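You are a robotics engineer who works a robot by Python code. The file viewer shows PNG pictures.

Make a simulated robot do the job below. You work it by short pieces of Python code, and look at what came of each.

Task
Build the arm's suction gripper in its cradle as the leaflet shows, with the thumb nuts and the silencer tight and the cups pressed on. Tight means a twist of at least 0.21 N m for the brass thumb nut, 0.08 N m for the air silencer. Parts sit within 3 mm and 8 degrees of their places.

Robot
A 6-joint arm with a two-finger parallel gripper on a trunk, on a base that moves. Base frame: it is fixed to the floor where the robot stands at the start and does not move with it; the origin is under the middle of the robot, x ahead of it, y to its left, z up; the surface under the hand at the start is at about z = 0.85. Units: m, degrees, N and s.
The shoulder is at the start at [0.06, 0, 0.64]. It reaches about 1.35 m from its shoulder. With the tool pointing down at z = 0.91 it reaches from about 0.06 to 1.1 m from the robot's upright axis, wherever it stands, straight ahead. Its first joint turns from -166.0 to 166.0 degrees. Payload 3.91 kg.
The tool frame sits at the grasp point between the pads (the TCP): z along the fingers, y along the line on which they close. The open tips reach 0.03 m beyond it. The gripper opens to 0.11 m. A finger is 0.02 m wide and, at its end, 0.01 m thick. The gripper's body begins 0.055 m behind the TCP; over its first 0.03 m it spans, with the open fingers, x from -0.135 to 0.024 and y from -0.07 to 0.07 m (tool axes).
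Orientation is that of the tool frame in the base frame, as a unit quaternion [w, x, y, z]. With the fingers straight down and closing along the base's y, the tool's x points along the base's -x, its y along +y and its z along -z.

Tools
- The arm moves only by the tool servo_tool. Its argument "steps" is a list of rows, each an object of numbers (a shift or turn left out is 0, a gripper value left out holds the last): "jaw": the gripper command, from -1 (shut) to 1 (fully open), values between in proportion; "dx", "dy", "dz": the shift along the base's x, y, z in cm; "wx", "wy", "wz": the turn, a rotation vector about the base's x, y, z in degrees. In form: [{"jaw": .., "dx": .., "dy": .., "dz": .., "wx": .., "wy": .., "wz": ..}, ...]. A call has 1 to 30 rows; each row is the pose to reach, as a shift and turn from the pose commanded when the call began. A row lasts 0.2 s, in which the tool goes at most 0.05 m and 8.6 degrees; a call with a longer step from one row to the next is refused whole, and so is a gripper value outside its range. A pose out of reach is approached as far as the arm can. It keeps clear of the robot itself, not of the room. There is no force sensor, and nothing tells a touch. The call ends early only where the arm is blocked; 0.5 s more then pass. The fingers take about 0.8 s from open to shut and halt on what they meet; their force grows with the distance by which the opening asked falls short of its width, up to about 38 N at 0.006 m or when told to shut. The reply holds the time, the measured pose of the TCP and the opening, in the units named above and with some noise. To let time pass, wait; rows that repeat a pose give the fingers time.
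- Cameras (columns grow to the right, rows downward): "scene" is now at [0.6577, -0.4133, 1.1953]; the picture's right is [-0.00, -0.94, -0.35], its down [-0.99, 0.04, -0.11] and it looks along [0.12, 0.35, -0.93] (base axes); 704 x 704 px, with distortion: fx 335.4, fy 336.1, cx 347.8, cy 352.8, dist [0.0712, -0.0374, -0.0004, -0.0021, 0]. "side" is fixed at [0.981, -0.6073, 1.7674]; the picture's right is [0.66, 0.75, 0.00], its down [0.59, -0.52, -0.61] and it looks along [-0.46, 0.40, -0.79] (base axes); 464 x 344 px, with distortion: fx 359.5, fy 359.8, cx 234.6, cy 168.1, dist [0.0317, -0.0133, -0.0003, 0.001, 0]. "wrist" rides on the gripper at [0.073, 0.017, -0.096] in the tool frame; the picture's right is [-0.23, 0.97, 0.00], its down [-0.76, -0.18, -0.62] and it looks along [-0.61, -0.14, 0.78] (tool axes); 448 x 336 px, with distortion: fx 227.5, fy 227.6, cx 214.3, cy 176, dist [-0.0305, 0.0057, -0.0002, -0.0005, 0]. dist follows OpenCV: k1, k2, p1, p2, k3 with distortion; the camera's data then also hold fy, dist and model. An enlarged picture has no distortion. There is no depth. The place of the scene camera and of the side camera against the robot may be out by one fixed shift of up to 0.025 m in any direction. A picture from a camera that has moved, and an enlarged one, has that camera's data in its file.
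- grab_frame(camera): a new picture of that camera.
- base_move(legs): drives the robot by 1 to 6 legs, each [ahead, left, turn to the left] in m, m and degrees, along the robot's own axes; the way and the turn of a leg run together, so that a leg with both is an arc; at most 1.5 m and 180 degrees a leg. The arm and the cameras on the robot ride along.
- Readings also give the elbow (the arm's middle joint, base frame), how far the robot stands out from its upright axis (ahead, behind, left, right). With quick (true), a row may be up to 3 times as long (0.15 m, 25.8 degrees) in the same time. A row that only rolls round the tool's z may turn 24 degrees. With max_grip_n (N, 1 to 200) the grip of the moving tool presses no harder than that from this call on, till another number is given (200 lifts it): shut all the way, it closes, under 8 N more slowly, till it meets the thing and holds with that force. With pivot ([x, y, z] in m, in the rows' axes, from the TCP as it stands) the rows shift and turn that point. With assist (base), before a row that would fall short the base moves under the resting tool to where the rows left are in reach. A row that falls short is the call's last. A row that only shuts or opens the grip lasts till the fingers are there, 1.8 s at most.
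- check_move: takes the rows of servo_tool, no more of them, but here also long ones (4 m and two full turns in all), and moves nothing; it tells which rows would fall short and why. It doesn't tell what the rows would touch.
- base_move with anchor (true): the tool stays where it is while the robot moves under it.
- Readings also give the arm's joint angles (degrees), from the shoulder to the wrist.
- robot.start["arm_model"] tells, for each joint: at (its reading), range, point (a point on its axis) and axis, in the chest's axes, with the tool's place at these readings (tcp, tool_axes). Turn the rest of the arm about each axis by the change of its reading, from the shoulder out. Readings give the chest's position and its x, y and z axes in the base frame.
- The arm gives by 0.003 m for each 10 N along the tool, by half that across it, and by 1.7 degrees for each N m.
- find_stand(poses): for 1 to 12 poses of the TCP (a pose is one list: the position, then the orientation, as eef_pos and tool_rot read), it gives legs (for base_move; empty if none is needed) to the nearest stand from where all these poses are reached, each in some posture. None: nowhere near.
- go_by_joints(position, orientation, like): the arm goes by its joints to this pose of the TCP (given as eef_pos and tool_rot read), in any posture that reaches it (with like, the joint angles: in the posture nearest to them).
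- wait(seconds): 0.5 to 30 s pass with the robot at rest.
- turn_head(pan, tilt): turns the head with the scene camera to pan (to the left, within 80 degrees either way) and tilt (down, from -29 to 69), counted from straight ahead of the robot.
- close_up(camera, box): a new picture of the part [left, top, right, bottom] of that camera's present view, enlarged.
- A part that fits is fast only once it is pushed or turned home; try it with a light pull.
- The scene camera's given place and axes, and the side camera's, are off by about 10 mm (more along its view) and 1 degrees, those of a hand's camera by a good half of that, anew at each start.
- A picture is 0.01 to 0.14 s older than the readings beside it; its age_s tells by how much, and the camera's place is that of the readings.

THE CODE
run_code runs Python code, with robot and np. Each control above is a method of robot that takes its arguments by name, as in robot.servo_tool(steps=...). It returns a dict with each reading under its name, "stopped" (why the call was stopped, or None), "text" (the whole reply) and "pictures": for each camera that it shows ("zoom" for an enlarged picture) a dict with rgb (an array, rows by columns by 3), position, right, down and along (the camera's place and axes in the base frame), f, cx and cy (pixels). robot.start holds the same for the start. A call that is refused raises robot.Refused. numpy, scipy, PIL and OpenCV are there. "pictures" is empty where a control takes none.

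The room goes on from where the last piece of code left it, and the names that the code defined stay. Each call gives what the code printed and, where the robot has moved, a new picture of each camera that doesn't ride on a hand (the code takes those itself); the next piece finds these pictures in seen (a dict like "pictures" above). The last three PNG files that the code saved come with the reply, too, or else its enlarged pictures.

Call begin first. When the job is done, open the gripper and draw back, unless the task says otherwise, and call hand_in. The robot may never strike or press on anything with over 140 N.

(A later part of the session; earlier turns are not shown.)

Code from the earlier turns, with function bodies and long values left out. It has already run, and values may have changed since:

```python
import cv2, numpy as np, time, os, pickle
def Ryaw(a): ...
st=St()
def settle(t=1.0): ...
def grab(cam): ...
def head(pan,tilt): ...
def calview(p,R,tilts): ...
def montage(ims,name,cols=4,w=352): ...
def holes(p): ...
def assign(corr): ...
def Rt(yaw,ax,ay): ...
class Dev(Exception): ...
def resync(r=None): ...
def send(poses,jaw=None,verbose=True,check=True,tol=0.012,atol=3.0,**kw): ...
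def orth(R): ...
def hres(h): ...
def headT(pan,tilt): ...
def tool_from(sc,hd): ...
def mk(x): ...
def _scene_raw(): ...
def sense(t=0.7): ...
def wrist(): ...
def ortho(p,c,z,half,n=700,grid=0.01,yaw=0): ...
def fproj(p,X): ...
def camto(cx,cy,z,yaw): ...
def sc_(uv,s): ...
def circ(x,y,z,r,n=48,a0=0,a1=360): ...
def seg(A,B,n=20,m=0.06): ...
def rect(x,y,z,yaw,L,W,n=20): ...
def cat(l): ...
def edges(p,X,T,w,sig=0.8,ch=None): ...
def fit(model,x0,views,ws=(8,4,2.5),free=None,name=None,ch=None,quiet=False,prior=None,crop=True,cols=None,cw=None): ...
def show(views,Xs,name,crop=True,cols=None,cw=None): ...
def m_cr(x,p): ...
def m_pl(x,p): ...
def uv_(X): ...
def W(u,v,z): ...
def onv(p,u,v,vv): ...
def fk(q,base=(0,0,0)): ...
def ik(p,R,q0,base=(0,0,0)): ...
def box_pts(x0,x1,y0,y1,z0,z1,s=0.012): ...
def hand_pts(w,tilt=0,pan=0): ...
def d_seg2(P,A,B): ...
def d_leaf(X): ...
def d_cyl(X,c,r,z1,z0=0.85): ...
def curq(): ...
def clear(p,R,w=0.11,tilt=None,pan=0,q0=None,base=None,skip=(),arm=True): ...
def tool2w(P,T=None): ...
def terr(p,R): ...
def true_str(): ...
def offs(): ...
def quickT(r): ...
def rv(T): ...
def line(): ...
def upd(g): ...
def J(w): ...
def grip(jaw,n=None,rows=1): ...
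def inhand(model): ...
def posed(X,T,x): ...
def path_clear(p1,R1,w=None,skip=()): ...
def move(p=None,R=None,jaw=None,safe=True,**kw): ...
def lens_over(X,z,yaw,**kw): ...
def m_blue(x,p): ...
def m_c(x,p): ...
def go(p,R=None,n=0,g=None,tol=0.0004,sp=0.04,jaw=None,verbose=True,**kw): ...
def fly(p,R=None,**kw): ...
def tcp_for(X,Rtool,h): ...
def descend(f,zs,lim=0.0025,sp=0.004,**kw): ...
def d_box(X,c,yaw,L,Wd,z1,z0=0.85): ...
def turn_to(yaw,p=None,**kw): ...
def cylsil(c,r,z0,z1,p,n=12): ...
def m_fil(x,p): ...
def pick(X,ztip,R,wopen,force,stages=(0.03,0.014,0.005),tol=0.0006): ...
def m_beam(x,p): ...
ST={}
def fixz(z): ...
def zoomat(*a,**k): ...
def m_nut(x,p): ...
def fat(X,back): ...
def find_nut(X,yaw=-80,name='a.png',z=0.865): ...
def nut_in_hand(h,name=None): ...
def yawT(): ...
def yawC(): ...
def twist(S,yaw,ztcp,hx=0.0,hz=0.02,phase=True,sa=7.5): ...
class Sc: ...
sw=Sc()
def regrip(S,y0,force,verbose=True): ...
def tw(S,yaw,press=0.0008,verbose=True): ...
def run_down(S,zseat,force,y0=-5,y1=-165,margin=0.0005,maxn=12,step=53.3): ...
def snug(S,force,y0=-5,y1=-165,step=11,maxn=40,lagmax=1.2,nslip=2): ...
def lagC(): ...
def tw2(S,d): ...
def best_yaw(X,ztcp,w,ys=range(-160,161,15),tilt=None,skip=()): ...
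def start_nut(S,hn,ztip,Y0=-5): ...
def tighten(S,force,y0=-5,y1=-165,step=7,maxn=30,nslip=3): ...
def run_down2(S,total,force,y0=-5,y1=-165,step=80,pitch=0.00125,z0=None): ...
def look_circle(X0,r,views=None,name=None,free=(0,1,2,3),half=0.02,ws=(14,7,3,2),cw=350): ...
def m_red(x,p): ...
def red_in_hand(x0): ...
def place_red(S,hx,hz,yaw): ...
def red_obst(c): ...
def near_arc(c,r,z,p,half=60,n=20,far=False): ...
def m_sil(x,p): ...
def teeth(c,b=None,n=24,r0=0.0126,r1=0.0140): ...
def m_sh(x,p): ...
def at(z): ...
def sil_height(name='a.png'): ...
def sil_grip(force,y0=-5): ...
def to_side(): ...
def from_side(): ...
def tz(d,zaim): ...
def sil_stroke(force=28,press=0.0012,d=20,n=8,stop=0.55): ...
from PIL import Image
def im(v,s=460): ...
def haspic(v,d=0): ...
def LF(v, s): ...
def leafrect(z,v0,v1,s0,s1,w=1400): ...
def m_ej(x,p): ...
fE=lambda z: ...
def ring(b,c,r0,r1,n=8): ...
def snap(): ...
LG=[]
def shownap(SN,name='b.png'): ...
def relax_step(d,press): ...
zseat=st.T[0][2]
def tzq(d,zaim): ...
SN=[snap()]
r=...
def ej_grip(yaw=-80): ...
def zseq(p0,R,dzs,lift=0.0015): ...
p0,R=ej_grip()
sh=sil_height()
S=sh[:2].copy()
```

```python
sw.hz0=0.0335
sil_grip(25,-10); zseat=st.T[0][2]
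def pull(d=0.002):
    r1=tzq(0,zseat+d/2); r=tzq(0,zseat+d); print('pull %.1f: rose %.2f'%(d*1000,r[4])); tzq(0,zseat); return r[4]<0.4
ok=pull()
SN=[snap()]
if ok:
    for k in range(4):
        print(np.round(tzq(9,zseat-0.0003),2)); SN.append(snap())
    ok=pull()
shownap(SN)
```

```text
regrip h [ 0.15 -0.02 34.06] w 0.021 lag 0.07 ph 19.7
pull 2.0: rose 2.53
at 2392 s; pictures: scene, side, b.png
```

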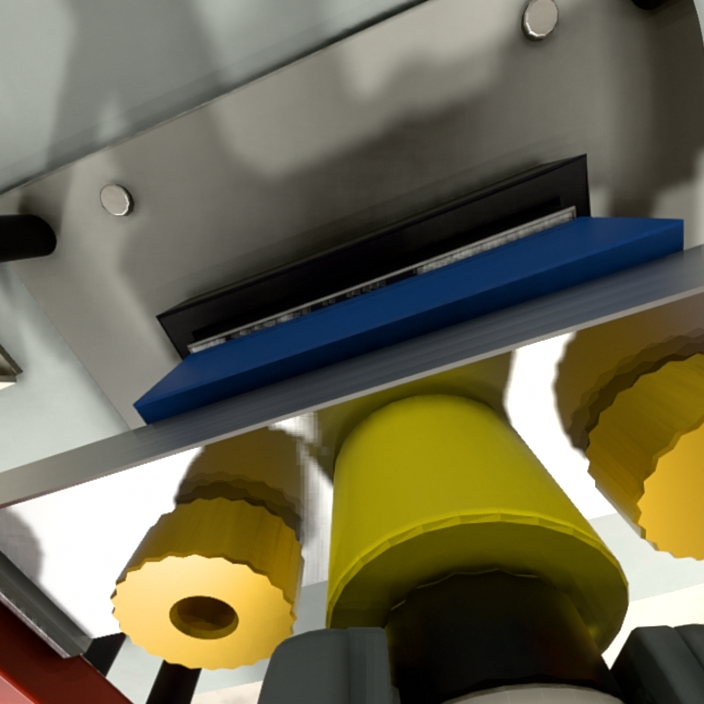

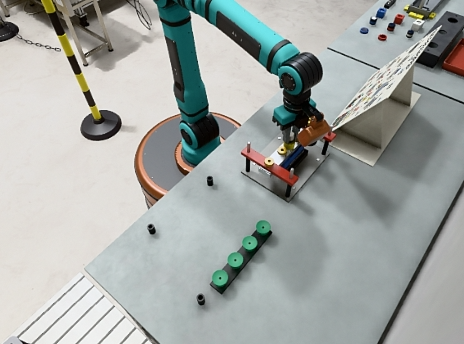

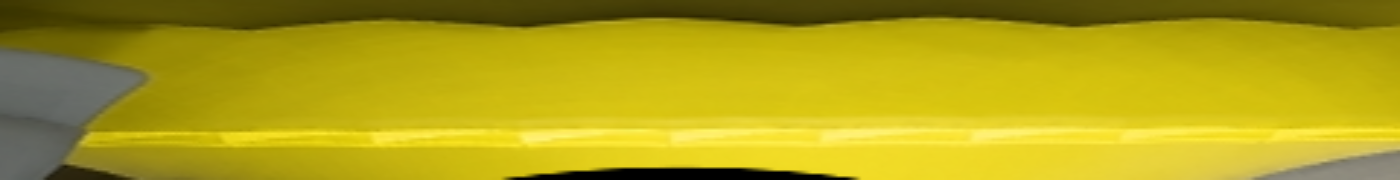

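```python
tzq(0,zseat-0.0007)
sh=sil_height(); S=sh[:2].copy()
p0,R=ej_grip()
print('no press'); zseq(p0,R,(0.001,0.002,0.001,0,-0.0005))
a=zoomat([S[0],S[1],0.94],0.04,'wrist')
print('press 10 N'); zseq(p0,R,(-0.003,0,0.001,0.002,0.001,0,-0.0005))
print('press 20 N'); zseq(p0,R,(-0.003,-0.006,-0.003,0,0.001,0.002,0.001,0))
grip(J(0.05),rows=2); settle(1.0); go(p0+[0,0,0.005],R,g=0,verbose=False); go(p0,R,g=0,verbose=False,sp=0.003); grip(-1,200); sense(0.5); p1=st.T[0].copy()
print('regripped'); zseq(p1,R,(0.001,0.002,0.001,0))
```

```text
fit [0.5424, 0.00453, 0.98857, 0.01096, 0.97214] n 115 med px 0.67 inl 0.68
grip: true p [0.54281, 0.00443, 0.97399] yaw -79.96 zax [-0.0018, 0.0013] w 0.0320
no press
  aim 1.0 true 0.70  e [-0.09 -0.1  -0.3 ]
  aim 2.0 true 1.41  e [-0.2  -0.1  -0.59]
  aim 1.0 true 0.87  e [-0.39  0.3  -0.13]
  aim 0.0 true 0.08  e [-0.49  0.2   0.08]
  aim -0.5 true 0.09  e [-0.39  0.2   0.59]
press 10 N
  aim -3.0 true 0.09  e [-0.28  0.2   3.09]
  aim 0.0 true 0.09  e [-0.17  0.21  0.09]
  aim 1.0 true 0.09  e [-0.17  0.21 -0.91]
  aim 2.0 true 0.10  e [ 0.04  0.21 -1.9 ]
  aim 1.0 true 0.10  e [-0.03  0.21 -0.9 ]
  aim 0.0 true 0.10  e [-0.01  0.22  0.1 ]
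  aim -0.5 true 0.10  e [-0.11  0.22  0.6 ]
press 20 N
  aim -3.0 true 0.09  e [-0.12  0.22  3.09]
  aim -6.0 true 0.09  e [-0.12  0.21  6.09]
  aim -3.0 true 0.14  e [-0.12  0.12  3.14]
  aim 0.0 true 0.15  e [0.   0.22 0.15]
  aim 1.0 true 0.15  e [ 0.    0.22 -0.85]
  aim 2.0 true 0.16  e [ 0.01  0.12 -1.84]
  aim 1.0 true 0.16  e [ 0.01  0.12 -0.84]
  aim 0.0 true 0.12  e [0.01 0.22 0.12]
grip: true p [0.544, 0.00375, 0.97203] yaw -80.05 zax [-0.0038, 0.0015] w 0.0502
grip: true p [0.54287, 0.00384, 0.97383] yaw -80.02 zax [0.0027, 0.0028] w 0.0325
regripped
  aim 1.0 true -0.00  e [-0.1  0.  -1. ]
  aim 2.0 true 0.01  e [-0.09  0.   -1.99]
  aim 1.0 true 0.05  e [ 0.11  0.   -0.95]
  aim 0.0 true 0.02  e [0.01 0.   0.02]
at 2439 s; pictures: scene, side, a.png
```

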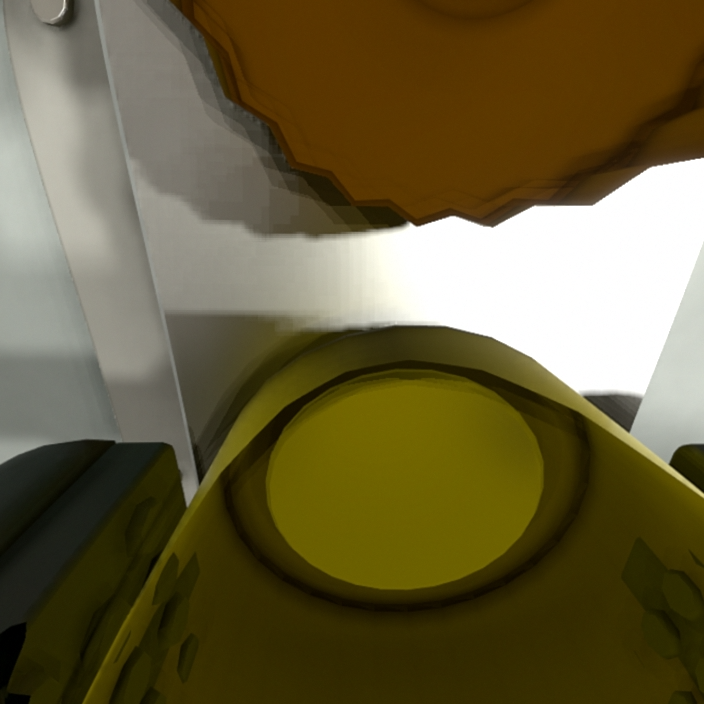

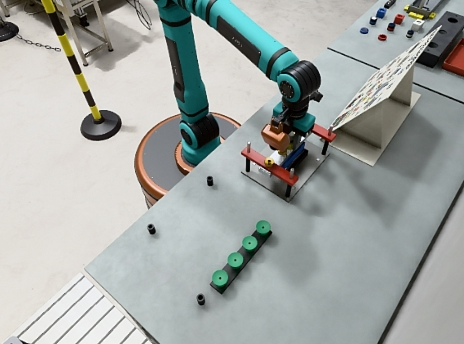

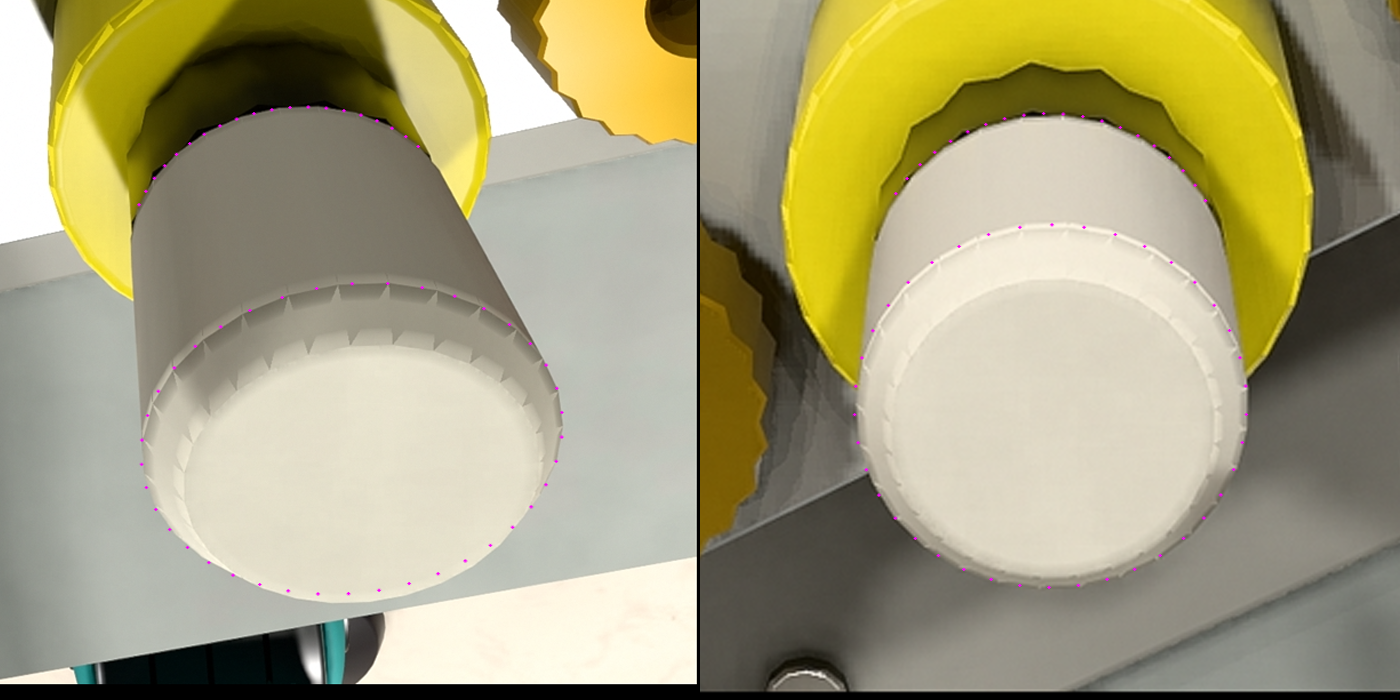

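```python
def ej_release():
    grip(J(0.05),rows=2); go([S[0],S[1],1.02],g=0,sp=0.01,verbose=False)
def ej_test():
    p0,R=ej_grip(); o=[]
    for dz in (0.001,0.002,0.001,0):
        e=go(p0+[0,0,dz],R,g=0,sp=0.003,verbose=False); o.append((dz+e[2])*1000)
    fast=o[1]<0.4; print('direct pull: rose',np.round(o,2),'FAST' if fast else 'LOOSE')
    if not fast: zseq(p0,R,(-0.002,-0.004,0,0.001,0.002,0))
    ej_release(); return fast
ej_release(); sh=sil_height(); S=sh[:2].copy(); settle(10)
print('after leaving'); ej_test()
sh=sil_height(); S=sh[:2].copy()
sil_grip(25,-10); settle(1)
sh=sil_height(); S=sh[:2].copy()
print('after gripping the silencer'); ej_test()
```

```text
grip: true p [0.54298, 0.00274, 0.97276] yaw -80.03 zax [0.0012, 0.003] w 0.0501
fit [0.54267, 0.00473, 0.98858, 0.01096, 0.97214] n 116 med px 0.65 inl 0.66
after leaving
grip: true p [0.54271, 0.00507, 0.97427] yaw -80.16 zax [-0.0016, -0.0007] w 0.0323
direct pull: rose [1.62 2.22 0.99 0.9 ] LOOSE
  aim -2.0 true -0.11  e [0.54 0.09 1.89]
  aim -4.0 true -0.11  e [0.55 0.09 3.89]
  aim 0.0 true 0.51  e [ 0.55 -0.11  0.51]
  aim 1.0 true 1.85  e [0.26 0.49 0.85]
  aim 2.0 true 1.86  e [ 0.25  0.59 -0.14]
  aim 0.0 true 0.86  e [0.06 0.69 0.86]
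grip: true p [0.54336, 0.00666, 0.97495] yaw -80.11 zax [-0.003, -0.0031] w 0.0503
fit [0.54263, 0.00513, 0.98854, 0.01096, 0.97211] n 114 med px 0.63 inl 0.72
regrip h [ 0.51 -0.29 33.51] w 0.0206 lag -0.08 ph 19.8
fit [0.54267, 0.00534, 0.98859, 0.01096, 0.97222] n 116 med px 0.68 inl 0.66
after gripping the silencer
grip: true p [0.54286, 0.00542, 0.97379] yaw -79.92 zax [-0.0034, 0.0009] w 0.0323
direct pull: rose [0.66 1.32 0.04 0.04] LOOSE
  aim -2.0 true 0.06  e [-0.27 -0.29  2.06]
  aim -4.0 true 0.05  e [-0.37 -0.29  4.05]
  aim 0.0 true 0.06  e [-0.27 -0.29  0.06]
  aim 1.0 true 0.06  e [-0.16 -0.29 -0.94]
  aim 2.0 true 0.06  e [-0.27 -0.29 -1.94]
  aim 0.0 true 0.10  e [-0.27 -0.29  0.1 ]
grip: true p [0.5426, 0.00453, 0.974] yaw -79.96 zax [-0.0018, 0.0015] w 0.0504
at 2528 s; pictures: scene, side, a.png
```

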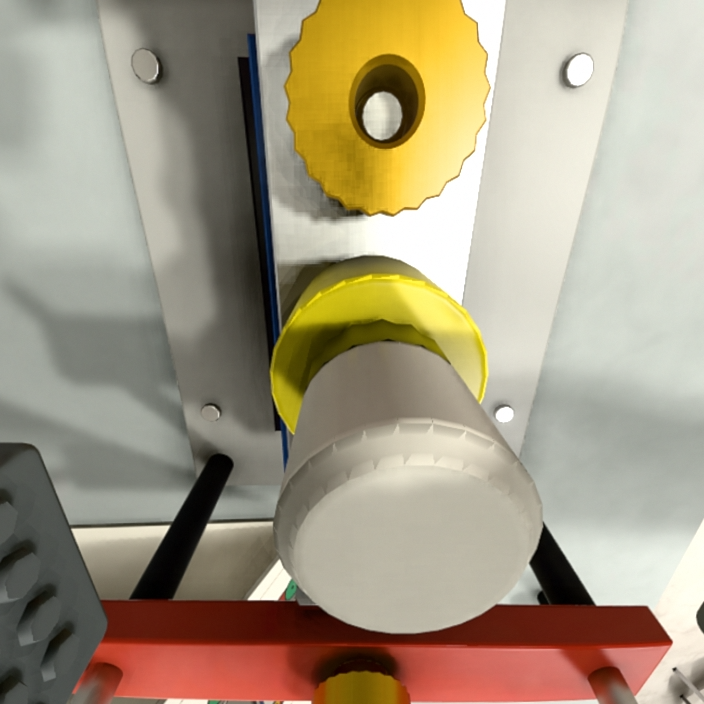

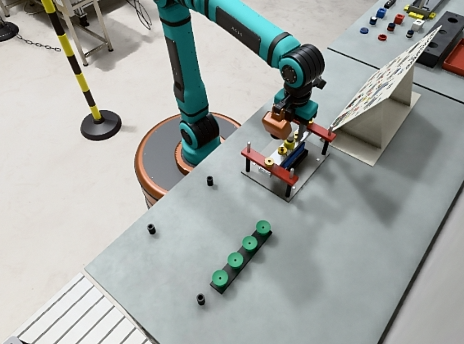

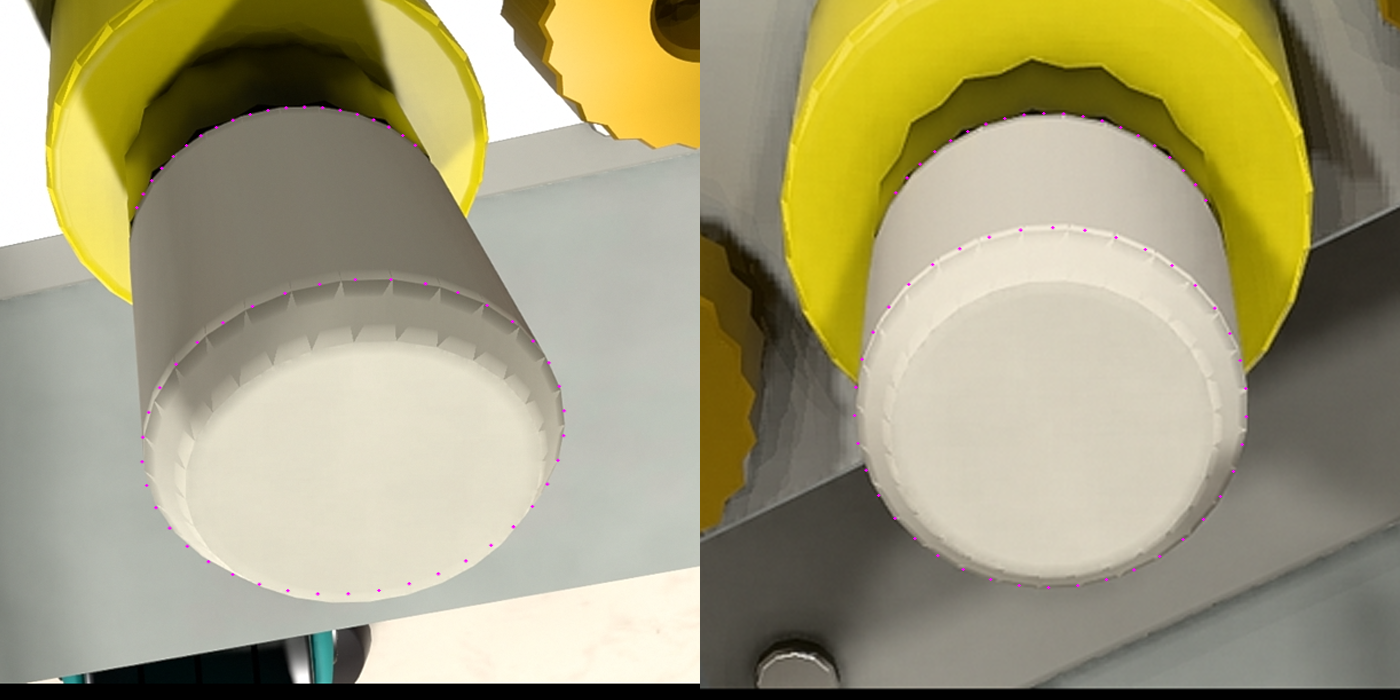

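```python
p0,R=ej_grip()
def zs2(p0,R,dzs):
    for dz in dzs:
        e=go(p0+[0,0,dz],R,g=0,sp=0.003,verbose=False); r=st.last
        print('  aim %.1f true %.2f  e'%(dz*1000,(dz+e[2])*1000),np.round(e*1000,2),'eef z %.4f'%r['eef_pos'][2],r['joint angles'],r['chest position'],r['chest axes'][2])
    return dz+e[2]
print('first pull'); zs2(p0,R,(0.001,0.002,0))
print('press'); rose=zs2(p0,R,(-0.002,-0.005,-0.002,0,0.001,0.002,0.003))
if rose<0.0005:
    r=robot.servo_tool(steps=[{'jaw':J(0.05)}]*2); st.last=r; sense(0.6); print('opened: true %.2f'%((st.T[0][2]-p0[2])*1000),np.round((st.T[0]-p0)*1000,2),r['joint angles'])
else: zs2(p0,R,(0,-0.001)); grip(J(0.05),rows=2)
print('free hand, same sequence'); zs2(p0+[0,0,0.006],R,(0,-0.002,-0.005,-0.002,0,0.001,0.002,0.003))
```

```text
grip: true p [0.54252, 0.00529, 0.97345] yaw -80.27 zax [0.0001, -0.0025] w 0.0323
first pull
  aim 1.0 true 0.00  e [ 0.1  0.  -1. ] eef z 0.9736 [-0.7, -10.9, 0.0, 111.0, -0.1, 79.8, 81.0] [0.0616, -0.0006, 0.6392] [0.0024, 0.0001, 1.0]
  aim 2.0 true 0.00  e [ 0.1  0.  -2. ] eef z 0.9736 [-0.7, -10.9, 0.0, 111.0, -0.1, 79.8, 81.0] [0.0616, -0.0006, 0.6392] [0.0024, 0.0001, 1.0]
  aim 0.0 true 0.00  e [0.01 0.   0.  ] eef z 0.9736 [-0.7, -10.9, 0.0, 111.0, -0.1, 79.7, 81.0] [0.0614, -0.0006, 0.6392] [0.0021, 0.0001, 1.0]
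press
  aim -2.0 true -0.00  e [0.01 0.   2.  ] eef z 0.9736 [-0.7, -10.9, 0.0, 111.0, -0.1, 79.7, 81.0] [0.0613, -0.0006, 0.6393] [0.0018, 0.0001, 1.0]
  aim -5.0 true -0.06  e [0.02 0.1  4.94] eef z 0.9736 [-0.8, -10.9, 0.0, 111.0, -0.2, 79.7, 81.1] [0.0612, -0.0008, 0.6393] [0.0016, -0.0002, 1.0]
  aim -2.0 true -0.01  e [0.01 0.   1.99] eef z 0.9736 [-0.7, -10.9, 0.0, 111.0, -0.1, 79.7, 81.0] [0.0613, -0.0005, 0.6393] [0.0018, 0.0, 1.0]
  aim 0.0 true -0.00  e [ 0.22  0.   -0.  ] eef z 0.9736 [-0.7, -10.8, 0.0, 111.0, -0.1, 79.8, 81.0] [0.0611, -0.0006, 0.6393] [0.0016, 0.0, 1.0]
  aim 1.0 true 0.56  e [ 0.48 -0.1  -0.44] eef z 0.9737 [-0.6, -10.9, 0.0, 111.0, 0.0, 79.6, 80.9] [0.0614, -0.0006, 0.6393] [0.002, 0.0, 1.0]
  aim 2.0 true 0.56  e [ 0.49 -0.1  -1.44] eef z 0.9737 [-0.6, -10.9, 0.0, 111.0, 0.0, 79.6, 80.9] [0.0614, -0.0006, 0.6392] [0.0021, 0.0, 1.0]
  aim 3.0 true 1.35  e [ 0.38 -0.2  -1.65] eef z 0.9753 [-0.6, -11.0, 0.0, 110.9, 0.0, 79.7, 80.9] [0.0614, -0.0006, 0.6392] [0.0021, 0.0, 1.0]
  aim 0.0 true -0.07  e [ 0.3  -0.3  -0.07] eef z 0.9736 [-0.6, -10.9, 0.0, 111.0, -0.1, 79.6, 80.9] [0.0614, -0.0006, 0.6393] [0.002, 0.0, 1.0]
  aim -1.0 true -0.06  e [-0.04 -0.61  0.94] eef z 0.9737 [-0.6, -11.0, 0.0, 111.1, 0.0, 79.6, 80.8] [0.0614, -0.0005, 0.6393] [0.002, 0.0001, 1.0]
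grip: true p [0.54238, 0.00438, 0.9721] yaw -80.23 zax [0.0023, -0.0012] w 0.0502
free hand, same sequence
  aim 0.0 true 0.06  e [-0.44 -0.31  0.06] eef z 0.9800 [-0.6, -11.0, 0.0, 110.5, 0.0, 80.3, 80.9] [0.0614, -0.0006, 0.6392] [0.0021, 0.0, 1.0]
  aim -2.0 true -1.04  e [-0.44 -0.51  0.96] eef z 0.9775 [-0.6, -11.0, 0.0, 110.6, 0.0, 80.1, 80.8] [0.0614, -0.0006, 0.6392] [0.0021, 0.0, 1.0]
  aim -5.0 true -4.14  e [ 0.46 -0.41  0.86] eef z 0.9753 [-0.6, -10.9, 0.0, 110.8, 0.0, 79.8, 80.8] [0.0614, -0.0006, 0.6392] [0.0021, 0.0, 1.0]
  aim -2.0 true -2.14  e [ 0.46 -0.61 -0.14] eef z 0.9766 [-0.6, -10.9, 0.0, 110.7, 0.0, 80.0, 80.8] [0.0614, -0.0006, 0.6392] [0.0021, 0.0, 1.0]
  aim 0.0 true 0.06  e [0.26 0.29 0.06] eef z 0.9796 [-0.7, -11.0, 0.0, 110.5, 0.0, 80.3, 80.9] [0.0614, -0.0006, 0.6392] [0.0021, 0.0, 1.0]
  aim 1.0 true 1.95  e [0.26 0.19 0.95] eef z 0.9817 [-0.7, -11.0, 0.0, 110.3, 0.0, 80.5, 80.9] [0.0614, -0.0006, 0.6392] [0.0021, 0.0, 1.0]
  aim 2.0 true 1.95  e [ 0.26  0.19 -0.05] eef z 0.9817 [-0.7, -11.0, 0.0, 110.3, 0.0, 80.5, 80.9] [0.0614, -0.0006, 0.6392] [0.0021, 0.0, 1.0]
  aim 3.0 true 2.95  e [ 0.26 -0.01 -0.05] eef z 0.9823 [-0.7, -11.0, 0.0, 110.2, 0.0, 80.6, 80.9] [0.0614, -0.0006, 0.6392] [0.0021, 0.0, 1.0]
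at 2562 s; pictures: scene, side
```

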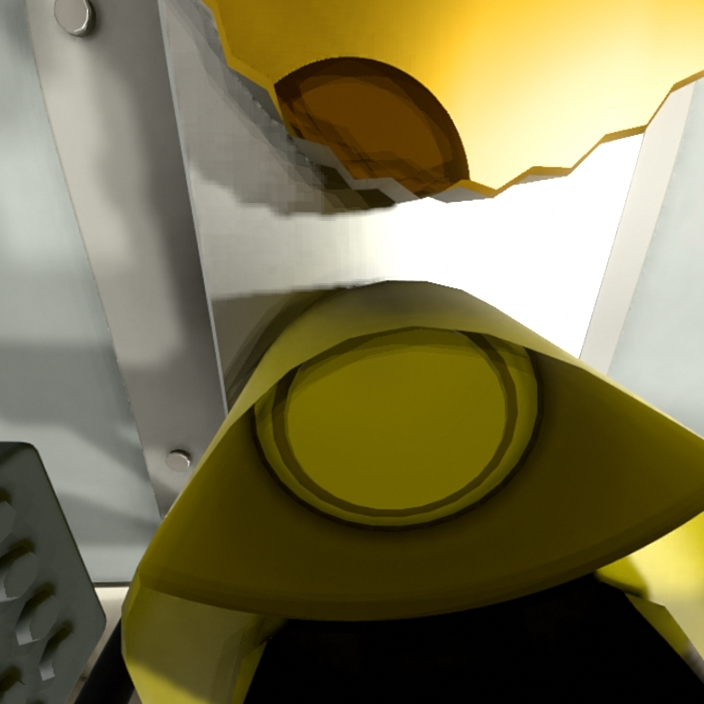

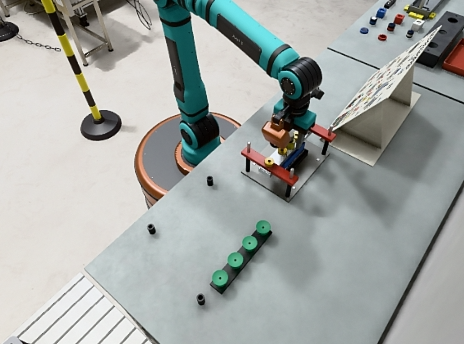

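```python
go([S[0],S[1],1.02],g=0,sp=0.01,verbose=False); sh=sil_height(); S=sh[:2].copy()
R=Ryaw(-80); go([S[0],S[1],1.035],R,jaw=J(0.0255),verbose=False,n=1); st.yaw=-80
go([S[0],S[1],1.025],R,sp=0.005,n=2,tol=0.0005)
for z in (1.015,1.005,0.997): go([S[0],S[1],z],R,sp=0.005,verbose=False)
def zpush(p,R):
    dp,dR=st.off; move(np.array(p)+dp,dR*R,verbose=False,sp=0.003,tol=0.022); st.pt=np.array(p); st.Rt=R; sense(0.6)
    print('  aim %.4f true %.5f F %.1f'%(p[2],st.T[0][2],(st.T[0][2]-p[2])/0.0003),np.round((st.T[0]-p)[:2]*1000,2),st.last['chest axes'][2][0]); return st.T[0][2]
for z in (0.992,0.988,0.984,0.981,0.9785,0.985,0.994): zpush([S[0],S[1],z],R)
sh=sil_height(); S=sh[:2].copy()
sil_grip(25,-10); zseat=st.T[0][2]
for dz in (0.001,0.002,0.003,0.0015,0,-0.0007): print(dz,np.round(tzq(0,zseat+dz),2),st.last['chest axes'][2][0])
```

```text
fit [0.54262, 0.00421, 0.98855, 0.01096, 0.97214] n 115 med px 0.65 inl 0.73
true p [0.54266, 0.00404, 1.02484] yaw -80.02 zax [-0.0005, -0.0045] w 0.0253 | true-aim mm [ 0.05 -0.17 -0.16] [-0.26  0.03 -0.02]
  aim 0.9920 true 0.99186 F -0.5 [-0.45  0.03] 0.0021
  aim 0.9880 true 0.99176 F 12.5 [-0.57  0.43] 0.0016
  aim 0.9840 true 0.99169 F 25.6 [-0.65  0.43] 0.0012
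  aim 0.9810 true 0.99167 F 35.6 [-0.84  0.43] 0.0009
  aim 0.9785 true 0.99166 F 43.9 [-0.84  0.44] 0.0005
  aim 0.9850 true 0.99170 F 22.3 [-0.65  0.43] 0.0011
  aim 0.9940 true 0.99376 F -0.8 [-0.45  0.33] 0.0021
fit [0.54272, 0.00472, 0.98857, 0.01096, 0.97222] n 116 med px 0.69 inl 0.67
regrip h [ 0.07  0.02 33.87] w 0.0207 lag 0.06 ph 19.6
0.001 [-10.    -3.28   0.39   0.37   0.01] 0.0022
0.002 [-10.    -0.55   0.37   0.37   1.83] 0.002
0.003 [-10.     0.28   0.39   0.36   3.08] 0.0021
0.0015 [-10.     1.34   0.39   0.38   1.9 ] 0.002
0 [-10.     1.99   0.36   0.37   0.6 ] 0.0021
-0.0007 [-10.     1.9    0.37   0.37  -0.13] 0.0019
at 2608 s; pictures: scene, side, a.png
```

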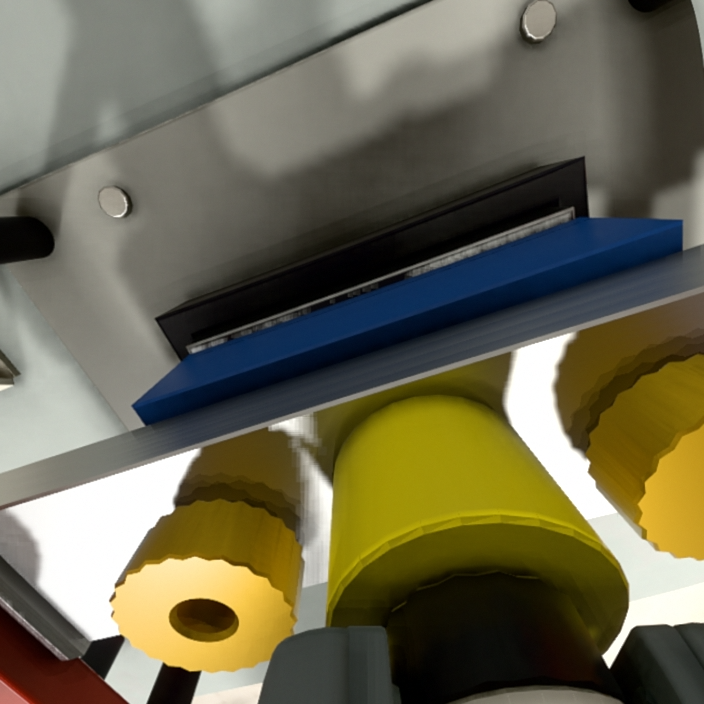

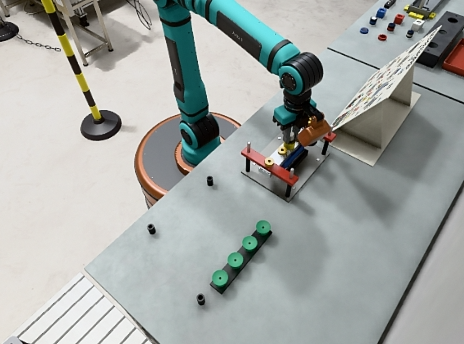

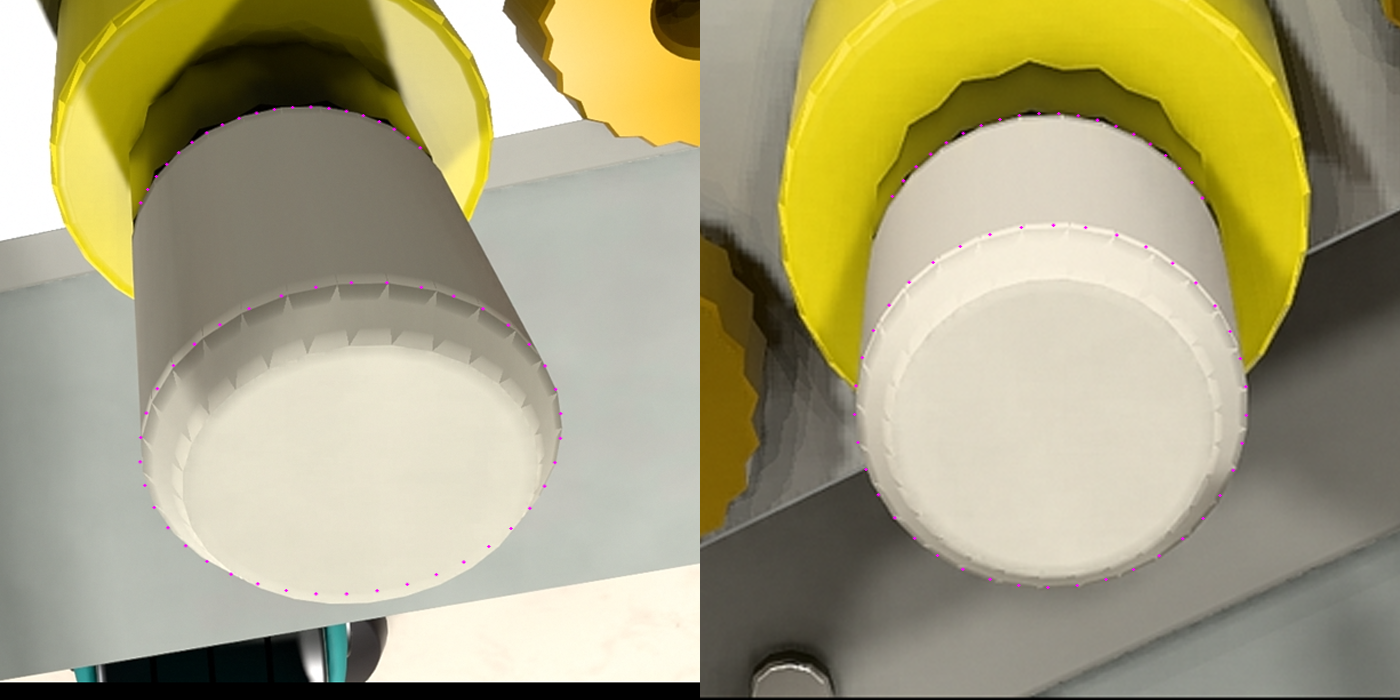

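```python
sh=sil_height(); S=np.array([0.5425,0.0048]); sw.hz0=0.0345
sil_grip(200,-5); zseat=st.T[0][2]
tzq(0,zseat-0.004)
for k in range(4): print(np.round(tzq(10,zseat-0.004),2))
def relax_step(d,press):
    st.yaw-=d; R=Ryaw(st.yaw); p=np.array([S[0],S[1],zseat-press])-R.apply([sw.hx,0,0]); dp,dR=st.off
    move(p+dp,dR*R,verbose=False,sa=7.5,tol=0.018); st.Rt=R; st.pt=p; sense(0); o=[lagC()]
    for t in (0.5,0.5,1,2): sense(t); o.append(lagC())
    print('yaw %.0f F %.1f'%(st.yaw,(st.T[0][2]-p[2])/0.0003),np.round(o,2),'springback %.2f -> %.3f Nm'%(o[0]-o[-1],(o[0]-o[-1])/1.7),'dz %.2f'%((st.T[0][2]-zseat)*1000))
tzq(0,zseat-0.009); SN=[snap()]
for k in range(12):
    relax_step(4,0.009); SN.append(snap())
    if st.T[0][2]-zseat<-0.0025: print('slipping'); break
tzq(0,zseat-0.005); tzq(0,st.T[0][2]-0.0007)
Image.fromarray(np.vstack([cv2.resize(s[1],(1400,180))[10:160:1][::1] if 0 else cv2.resize(s[1][2:54],(1400,100)) for s in SN]).astype(np.uint8)).save('b.png')
```

```text
fit [0.54277, 0.00447, 0.98851, 0.01096, 0.97206] n 115 med px 0.66 inl 0.67
regrip h [ 0.33  0.33 34.27] w 0.0204 lag -0.03 ph 14.6
[-15.    12.88   0.6    0.56  -0.14]
[-25.    12.93   0.47   0.39  -0.12]
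[-35.    12.83   0.42   0.39  -0.15]
[-45.    12.79   0.33   0.31  -0.16]
yaw -49 F 28.7 [0.43 0.41 0.4  0.4  0.39] springback 0.04 -> 0.024 Nm dz -0.39
yaw -53 F 28.6 [0.52 0.49 0.48 0.47 0.46] springback 0.06 -> 0.036 Nm dz -0.42
yaw -57 F 28.5 [0.38 0.25 0.24 0.21 0.19] springback 0.19 -> 0.113 Nm dz -0.44
yaw -61 F 28.5 [0.43 0.38 0.36 0.33 0.3 ] springback 0.13 -> 0.075 Nm dz -0.45
yaw -65 F 28.5 [0.44 0.35 0.32 0.28 0.25] springback 0.19 -> 0.112 Nm dz -0.46
yaw -69 F 28.1 [0.46 0.35 0.32 0.28 0.23] springback 0.23 -> 0.137 Nm dz -0.57
yaw -73 F 28.1 [0.53 0.41 0.38 0.32 0.26] springback 0.27 -> 0.161 Nm dz -0.57
yaw -77 F 28.1 [0.76 0.65 0.61 0.55 0.48] springback 0.28 -> 0.166 Nm dz -0.57
yaw -81 F 27.8 [0.43 0.35 0.31 0.25 0.19] springback 0.24 -> 0.141 Nm dz -0.67
yaw -85 F 27.8 [0.71 0.58 0.53 0.48 0.42] springback 0.29 -> 0.169 Nm dz -0.67
yaw -89 F 27.5 [0.55 0.35 0.3  0.24 0.19] springback 0.36 -> 0.212 Nm dz -0.76
yaw -93 F 27.4 [0.79 0.67 0.62 0.55 0.49] springback 0.31 -> 0.181 Nm dz -0.78
at 2685 s; pictures: scene, side, a.png, b.png
```

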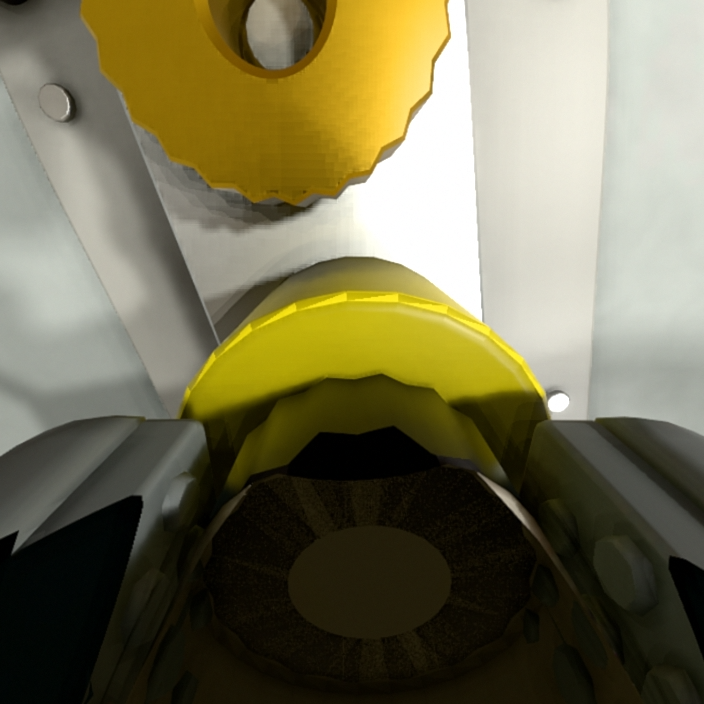

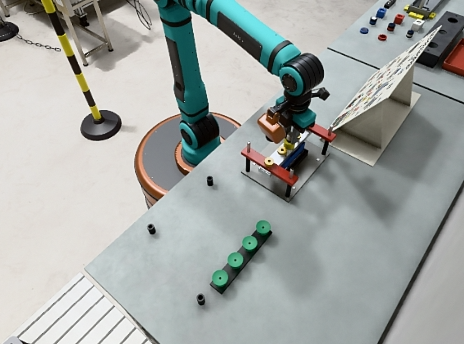

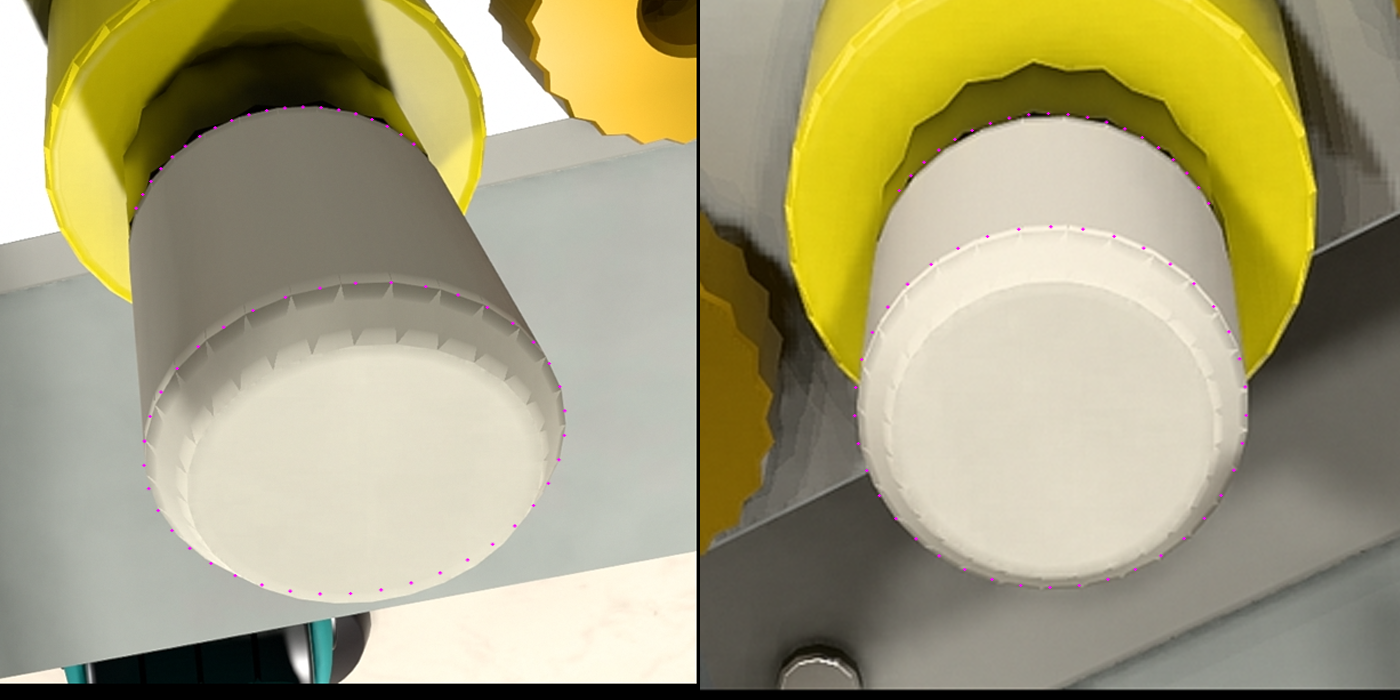

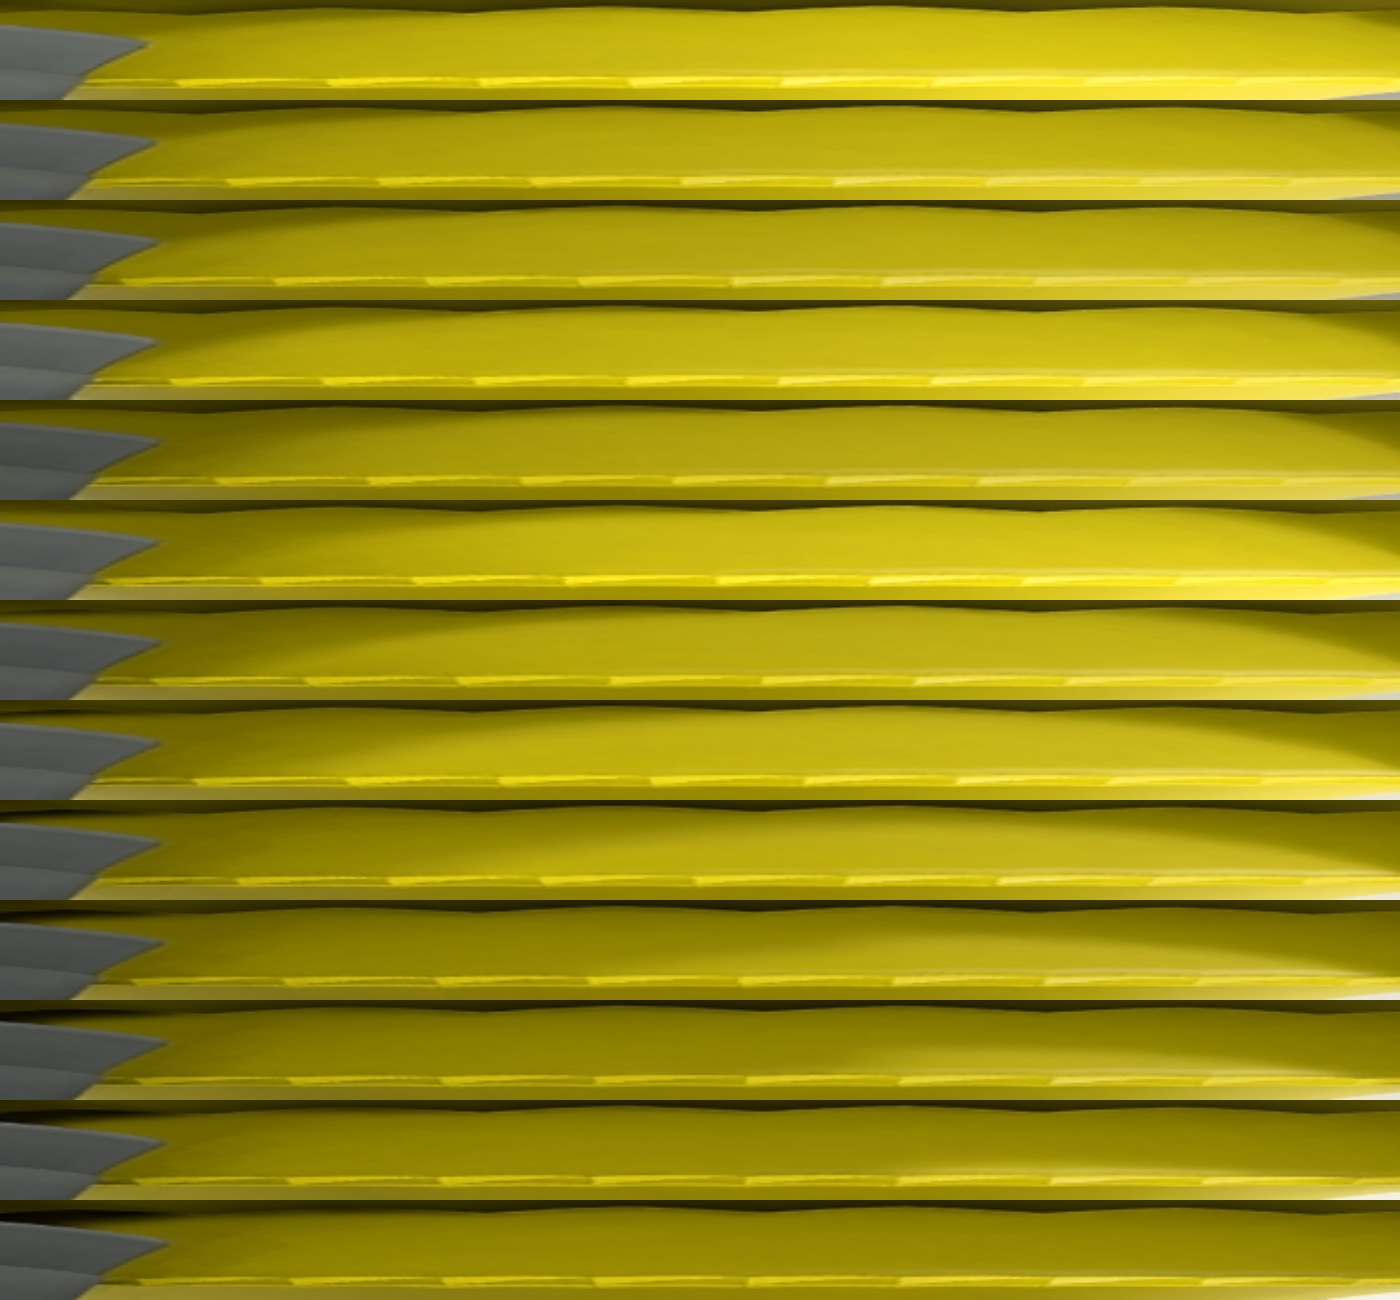

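```python
sh=sil_height(); st.skip=[]
ry=np.radians(9.7); d=np.array([np.cos(ry),np.sin(ry)])
PIN={'C+':ST['C'][:2]+0.075*d,'C-':ST['C'][:2]-0.075*d,'D+':ST['D'][:2]+0.075*d,'D-':ST['D'][:2]-0.075*d}
fly([S[0],S[1],1.07],verbose=False); ims=[]
for k in ('C+','C-','D-','D+'):
    fly([*PIN[k],1.07],Ryaw(-80),verbose=False); go([*PIN[k],1.05],verbose=False)
    x=look_circle(np.array([*PIN[k],0.99]),0.003,half=0.02,name='c.png',ws=(20,10,4,2)); ims.append(np.array(Image.open('c.png'))); PIN[k+'m']=x
    fly([*PIN[k],1.07],verbose=False)
montage(ims,'b.png',2,700)
```

```text
fit [0.54273, 0.00433, 0.98818, 0.01096, 0.97178] n 115 med px 0.72 inl 0.64
fit [0.59992, 0.11903, 0.99136, 0.00354] n 73 med px 0.88 inl 0.55
fit [0.45134, 0.09595, 0.99071, 0.00323] n 74 med px 0.70 inl 0.68
fit [0.48562, -0.10962, 0.99023, 0.00335] n 77 med px 0.62 inl 0.68
fit [0.63394, -0.08625, 0.99081, 0.00342] n 85 med px 0.54 inl 0.67
at 2713 s; pictures: scene, side, a.png, c.png, b.png
```

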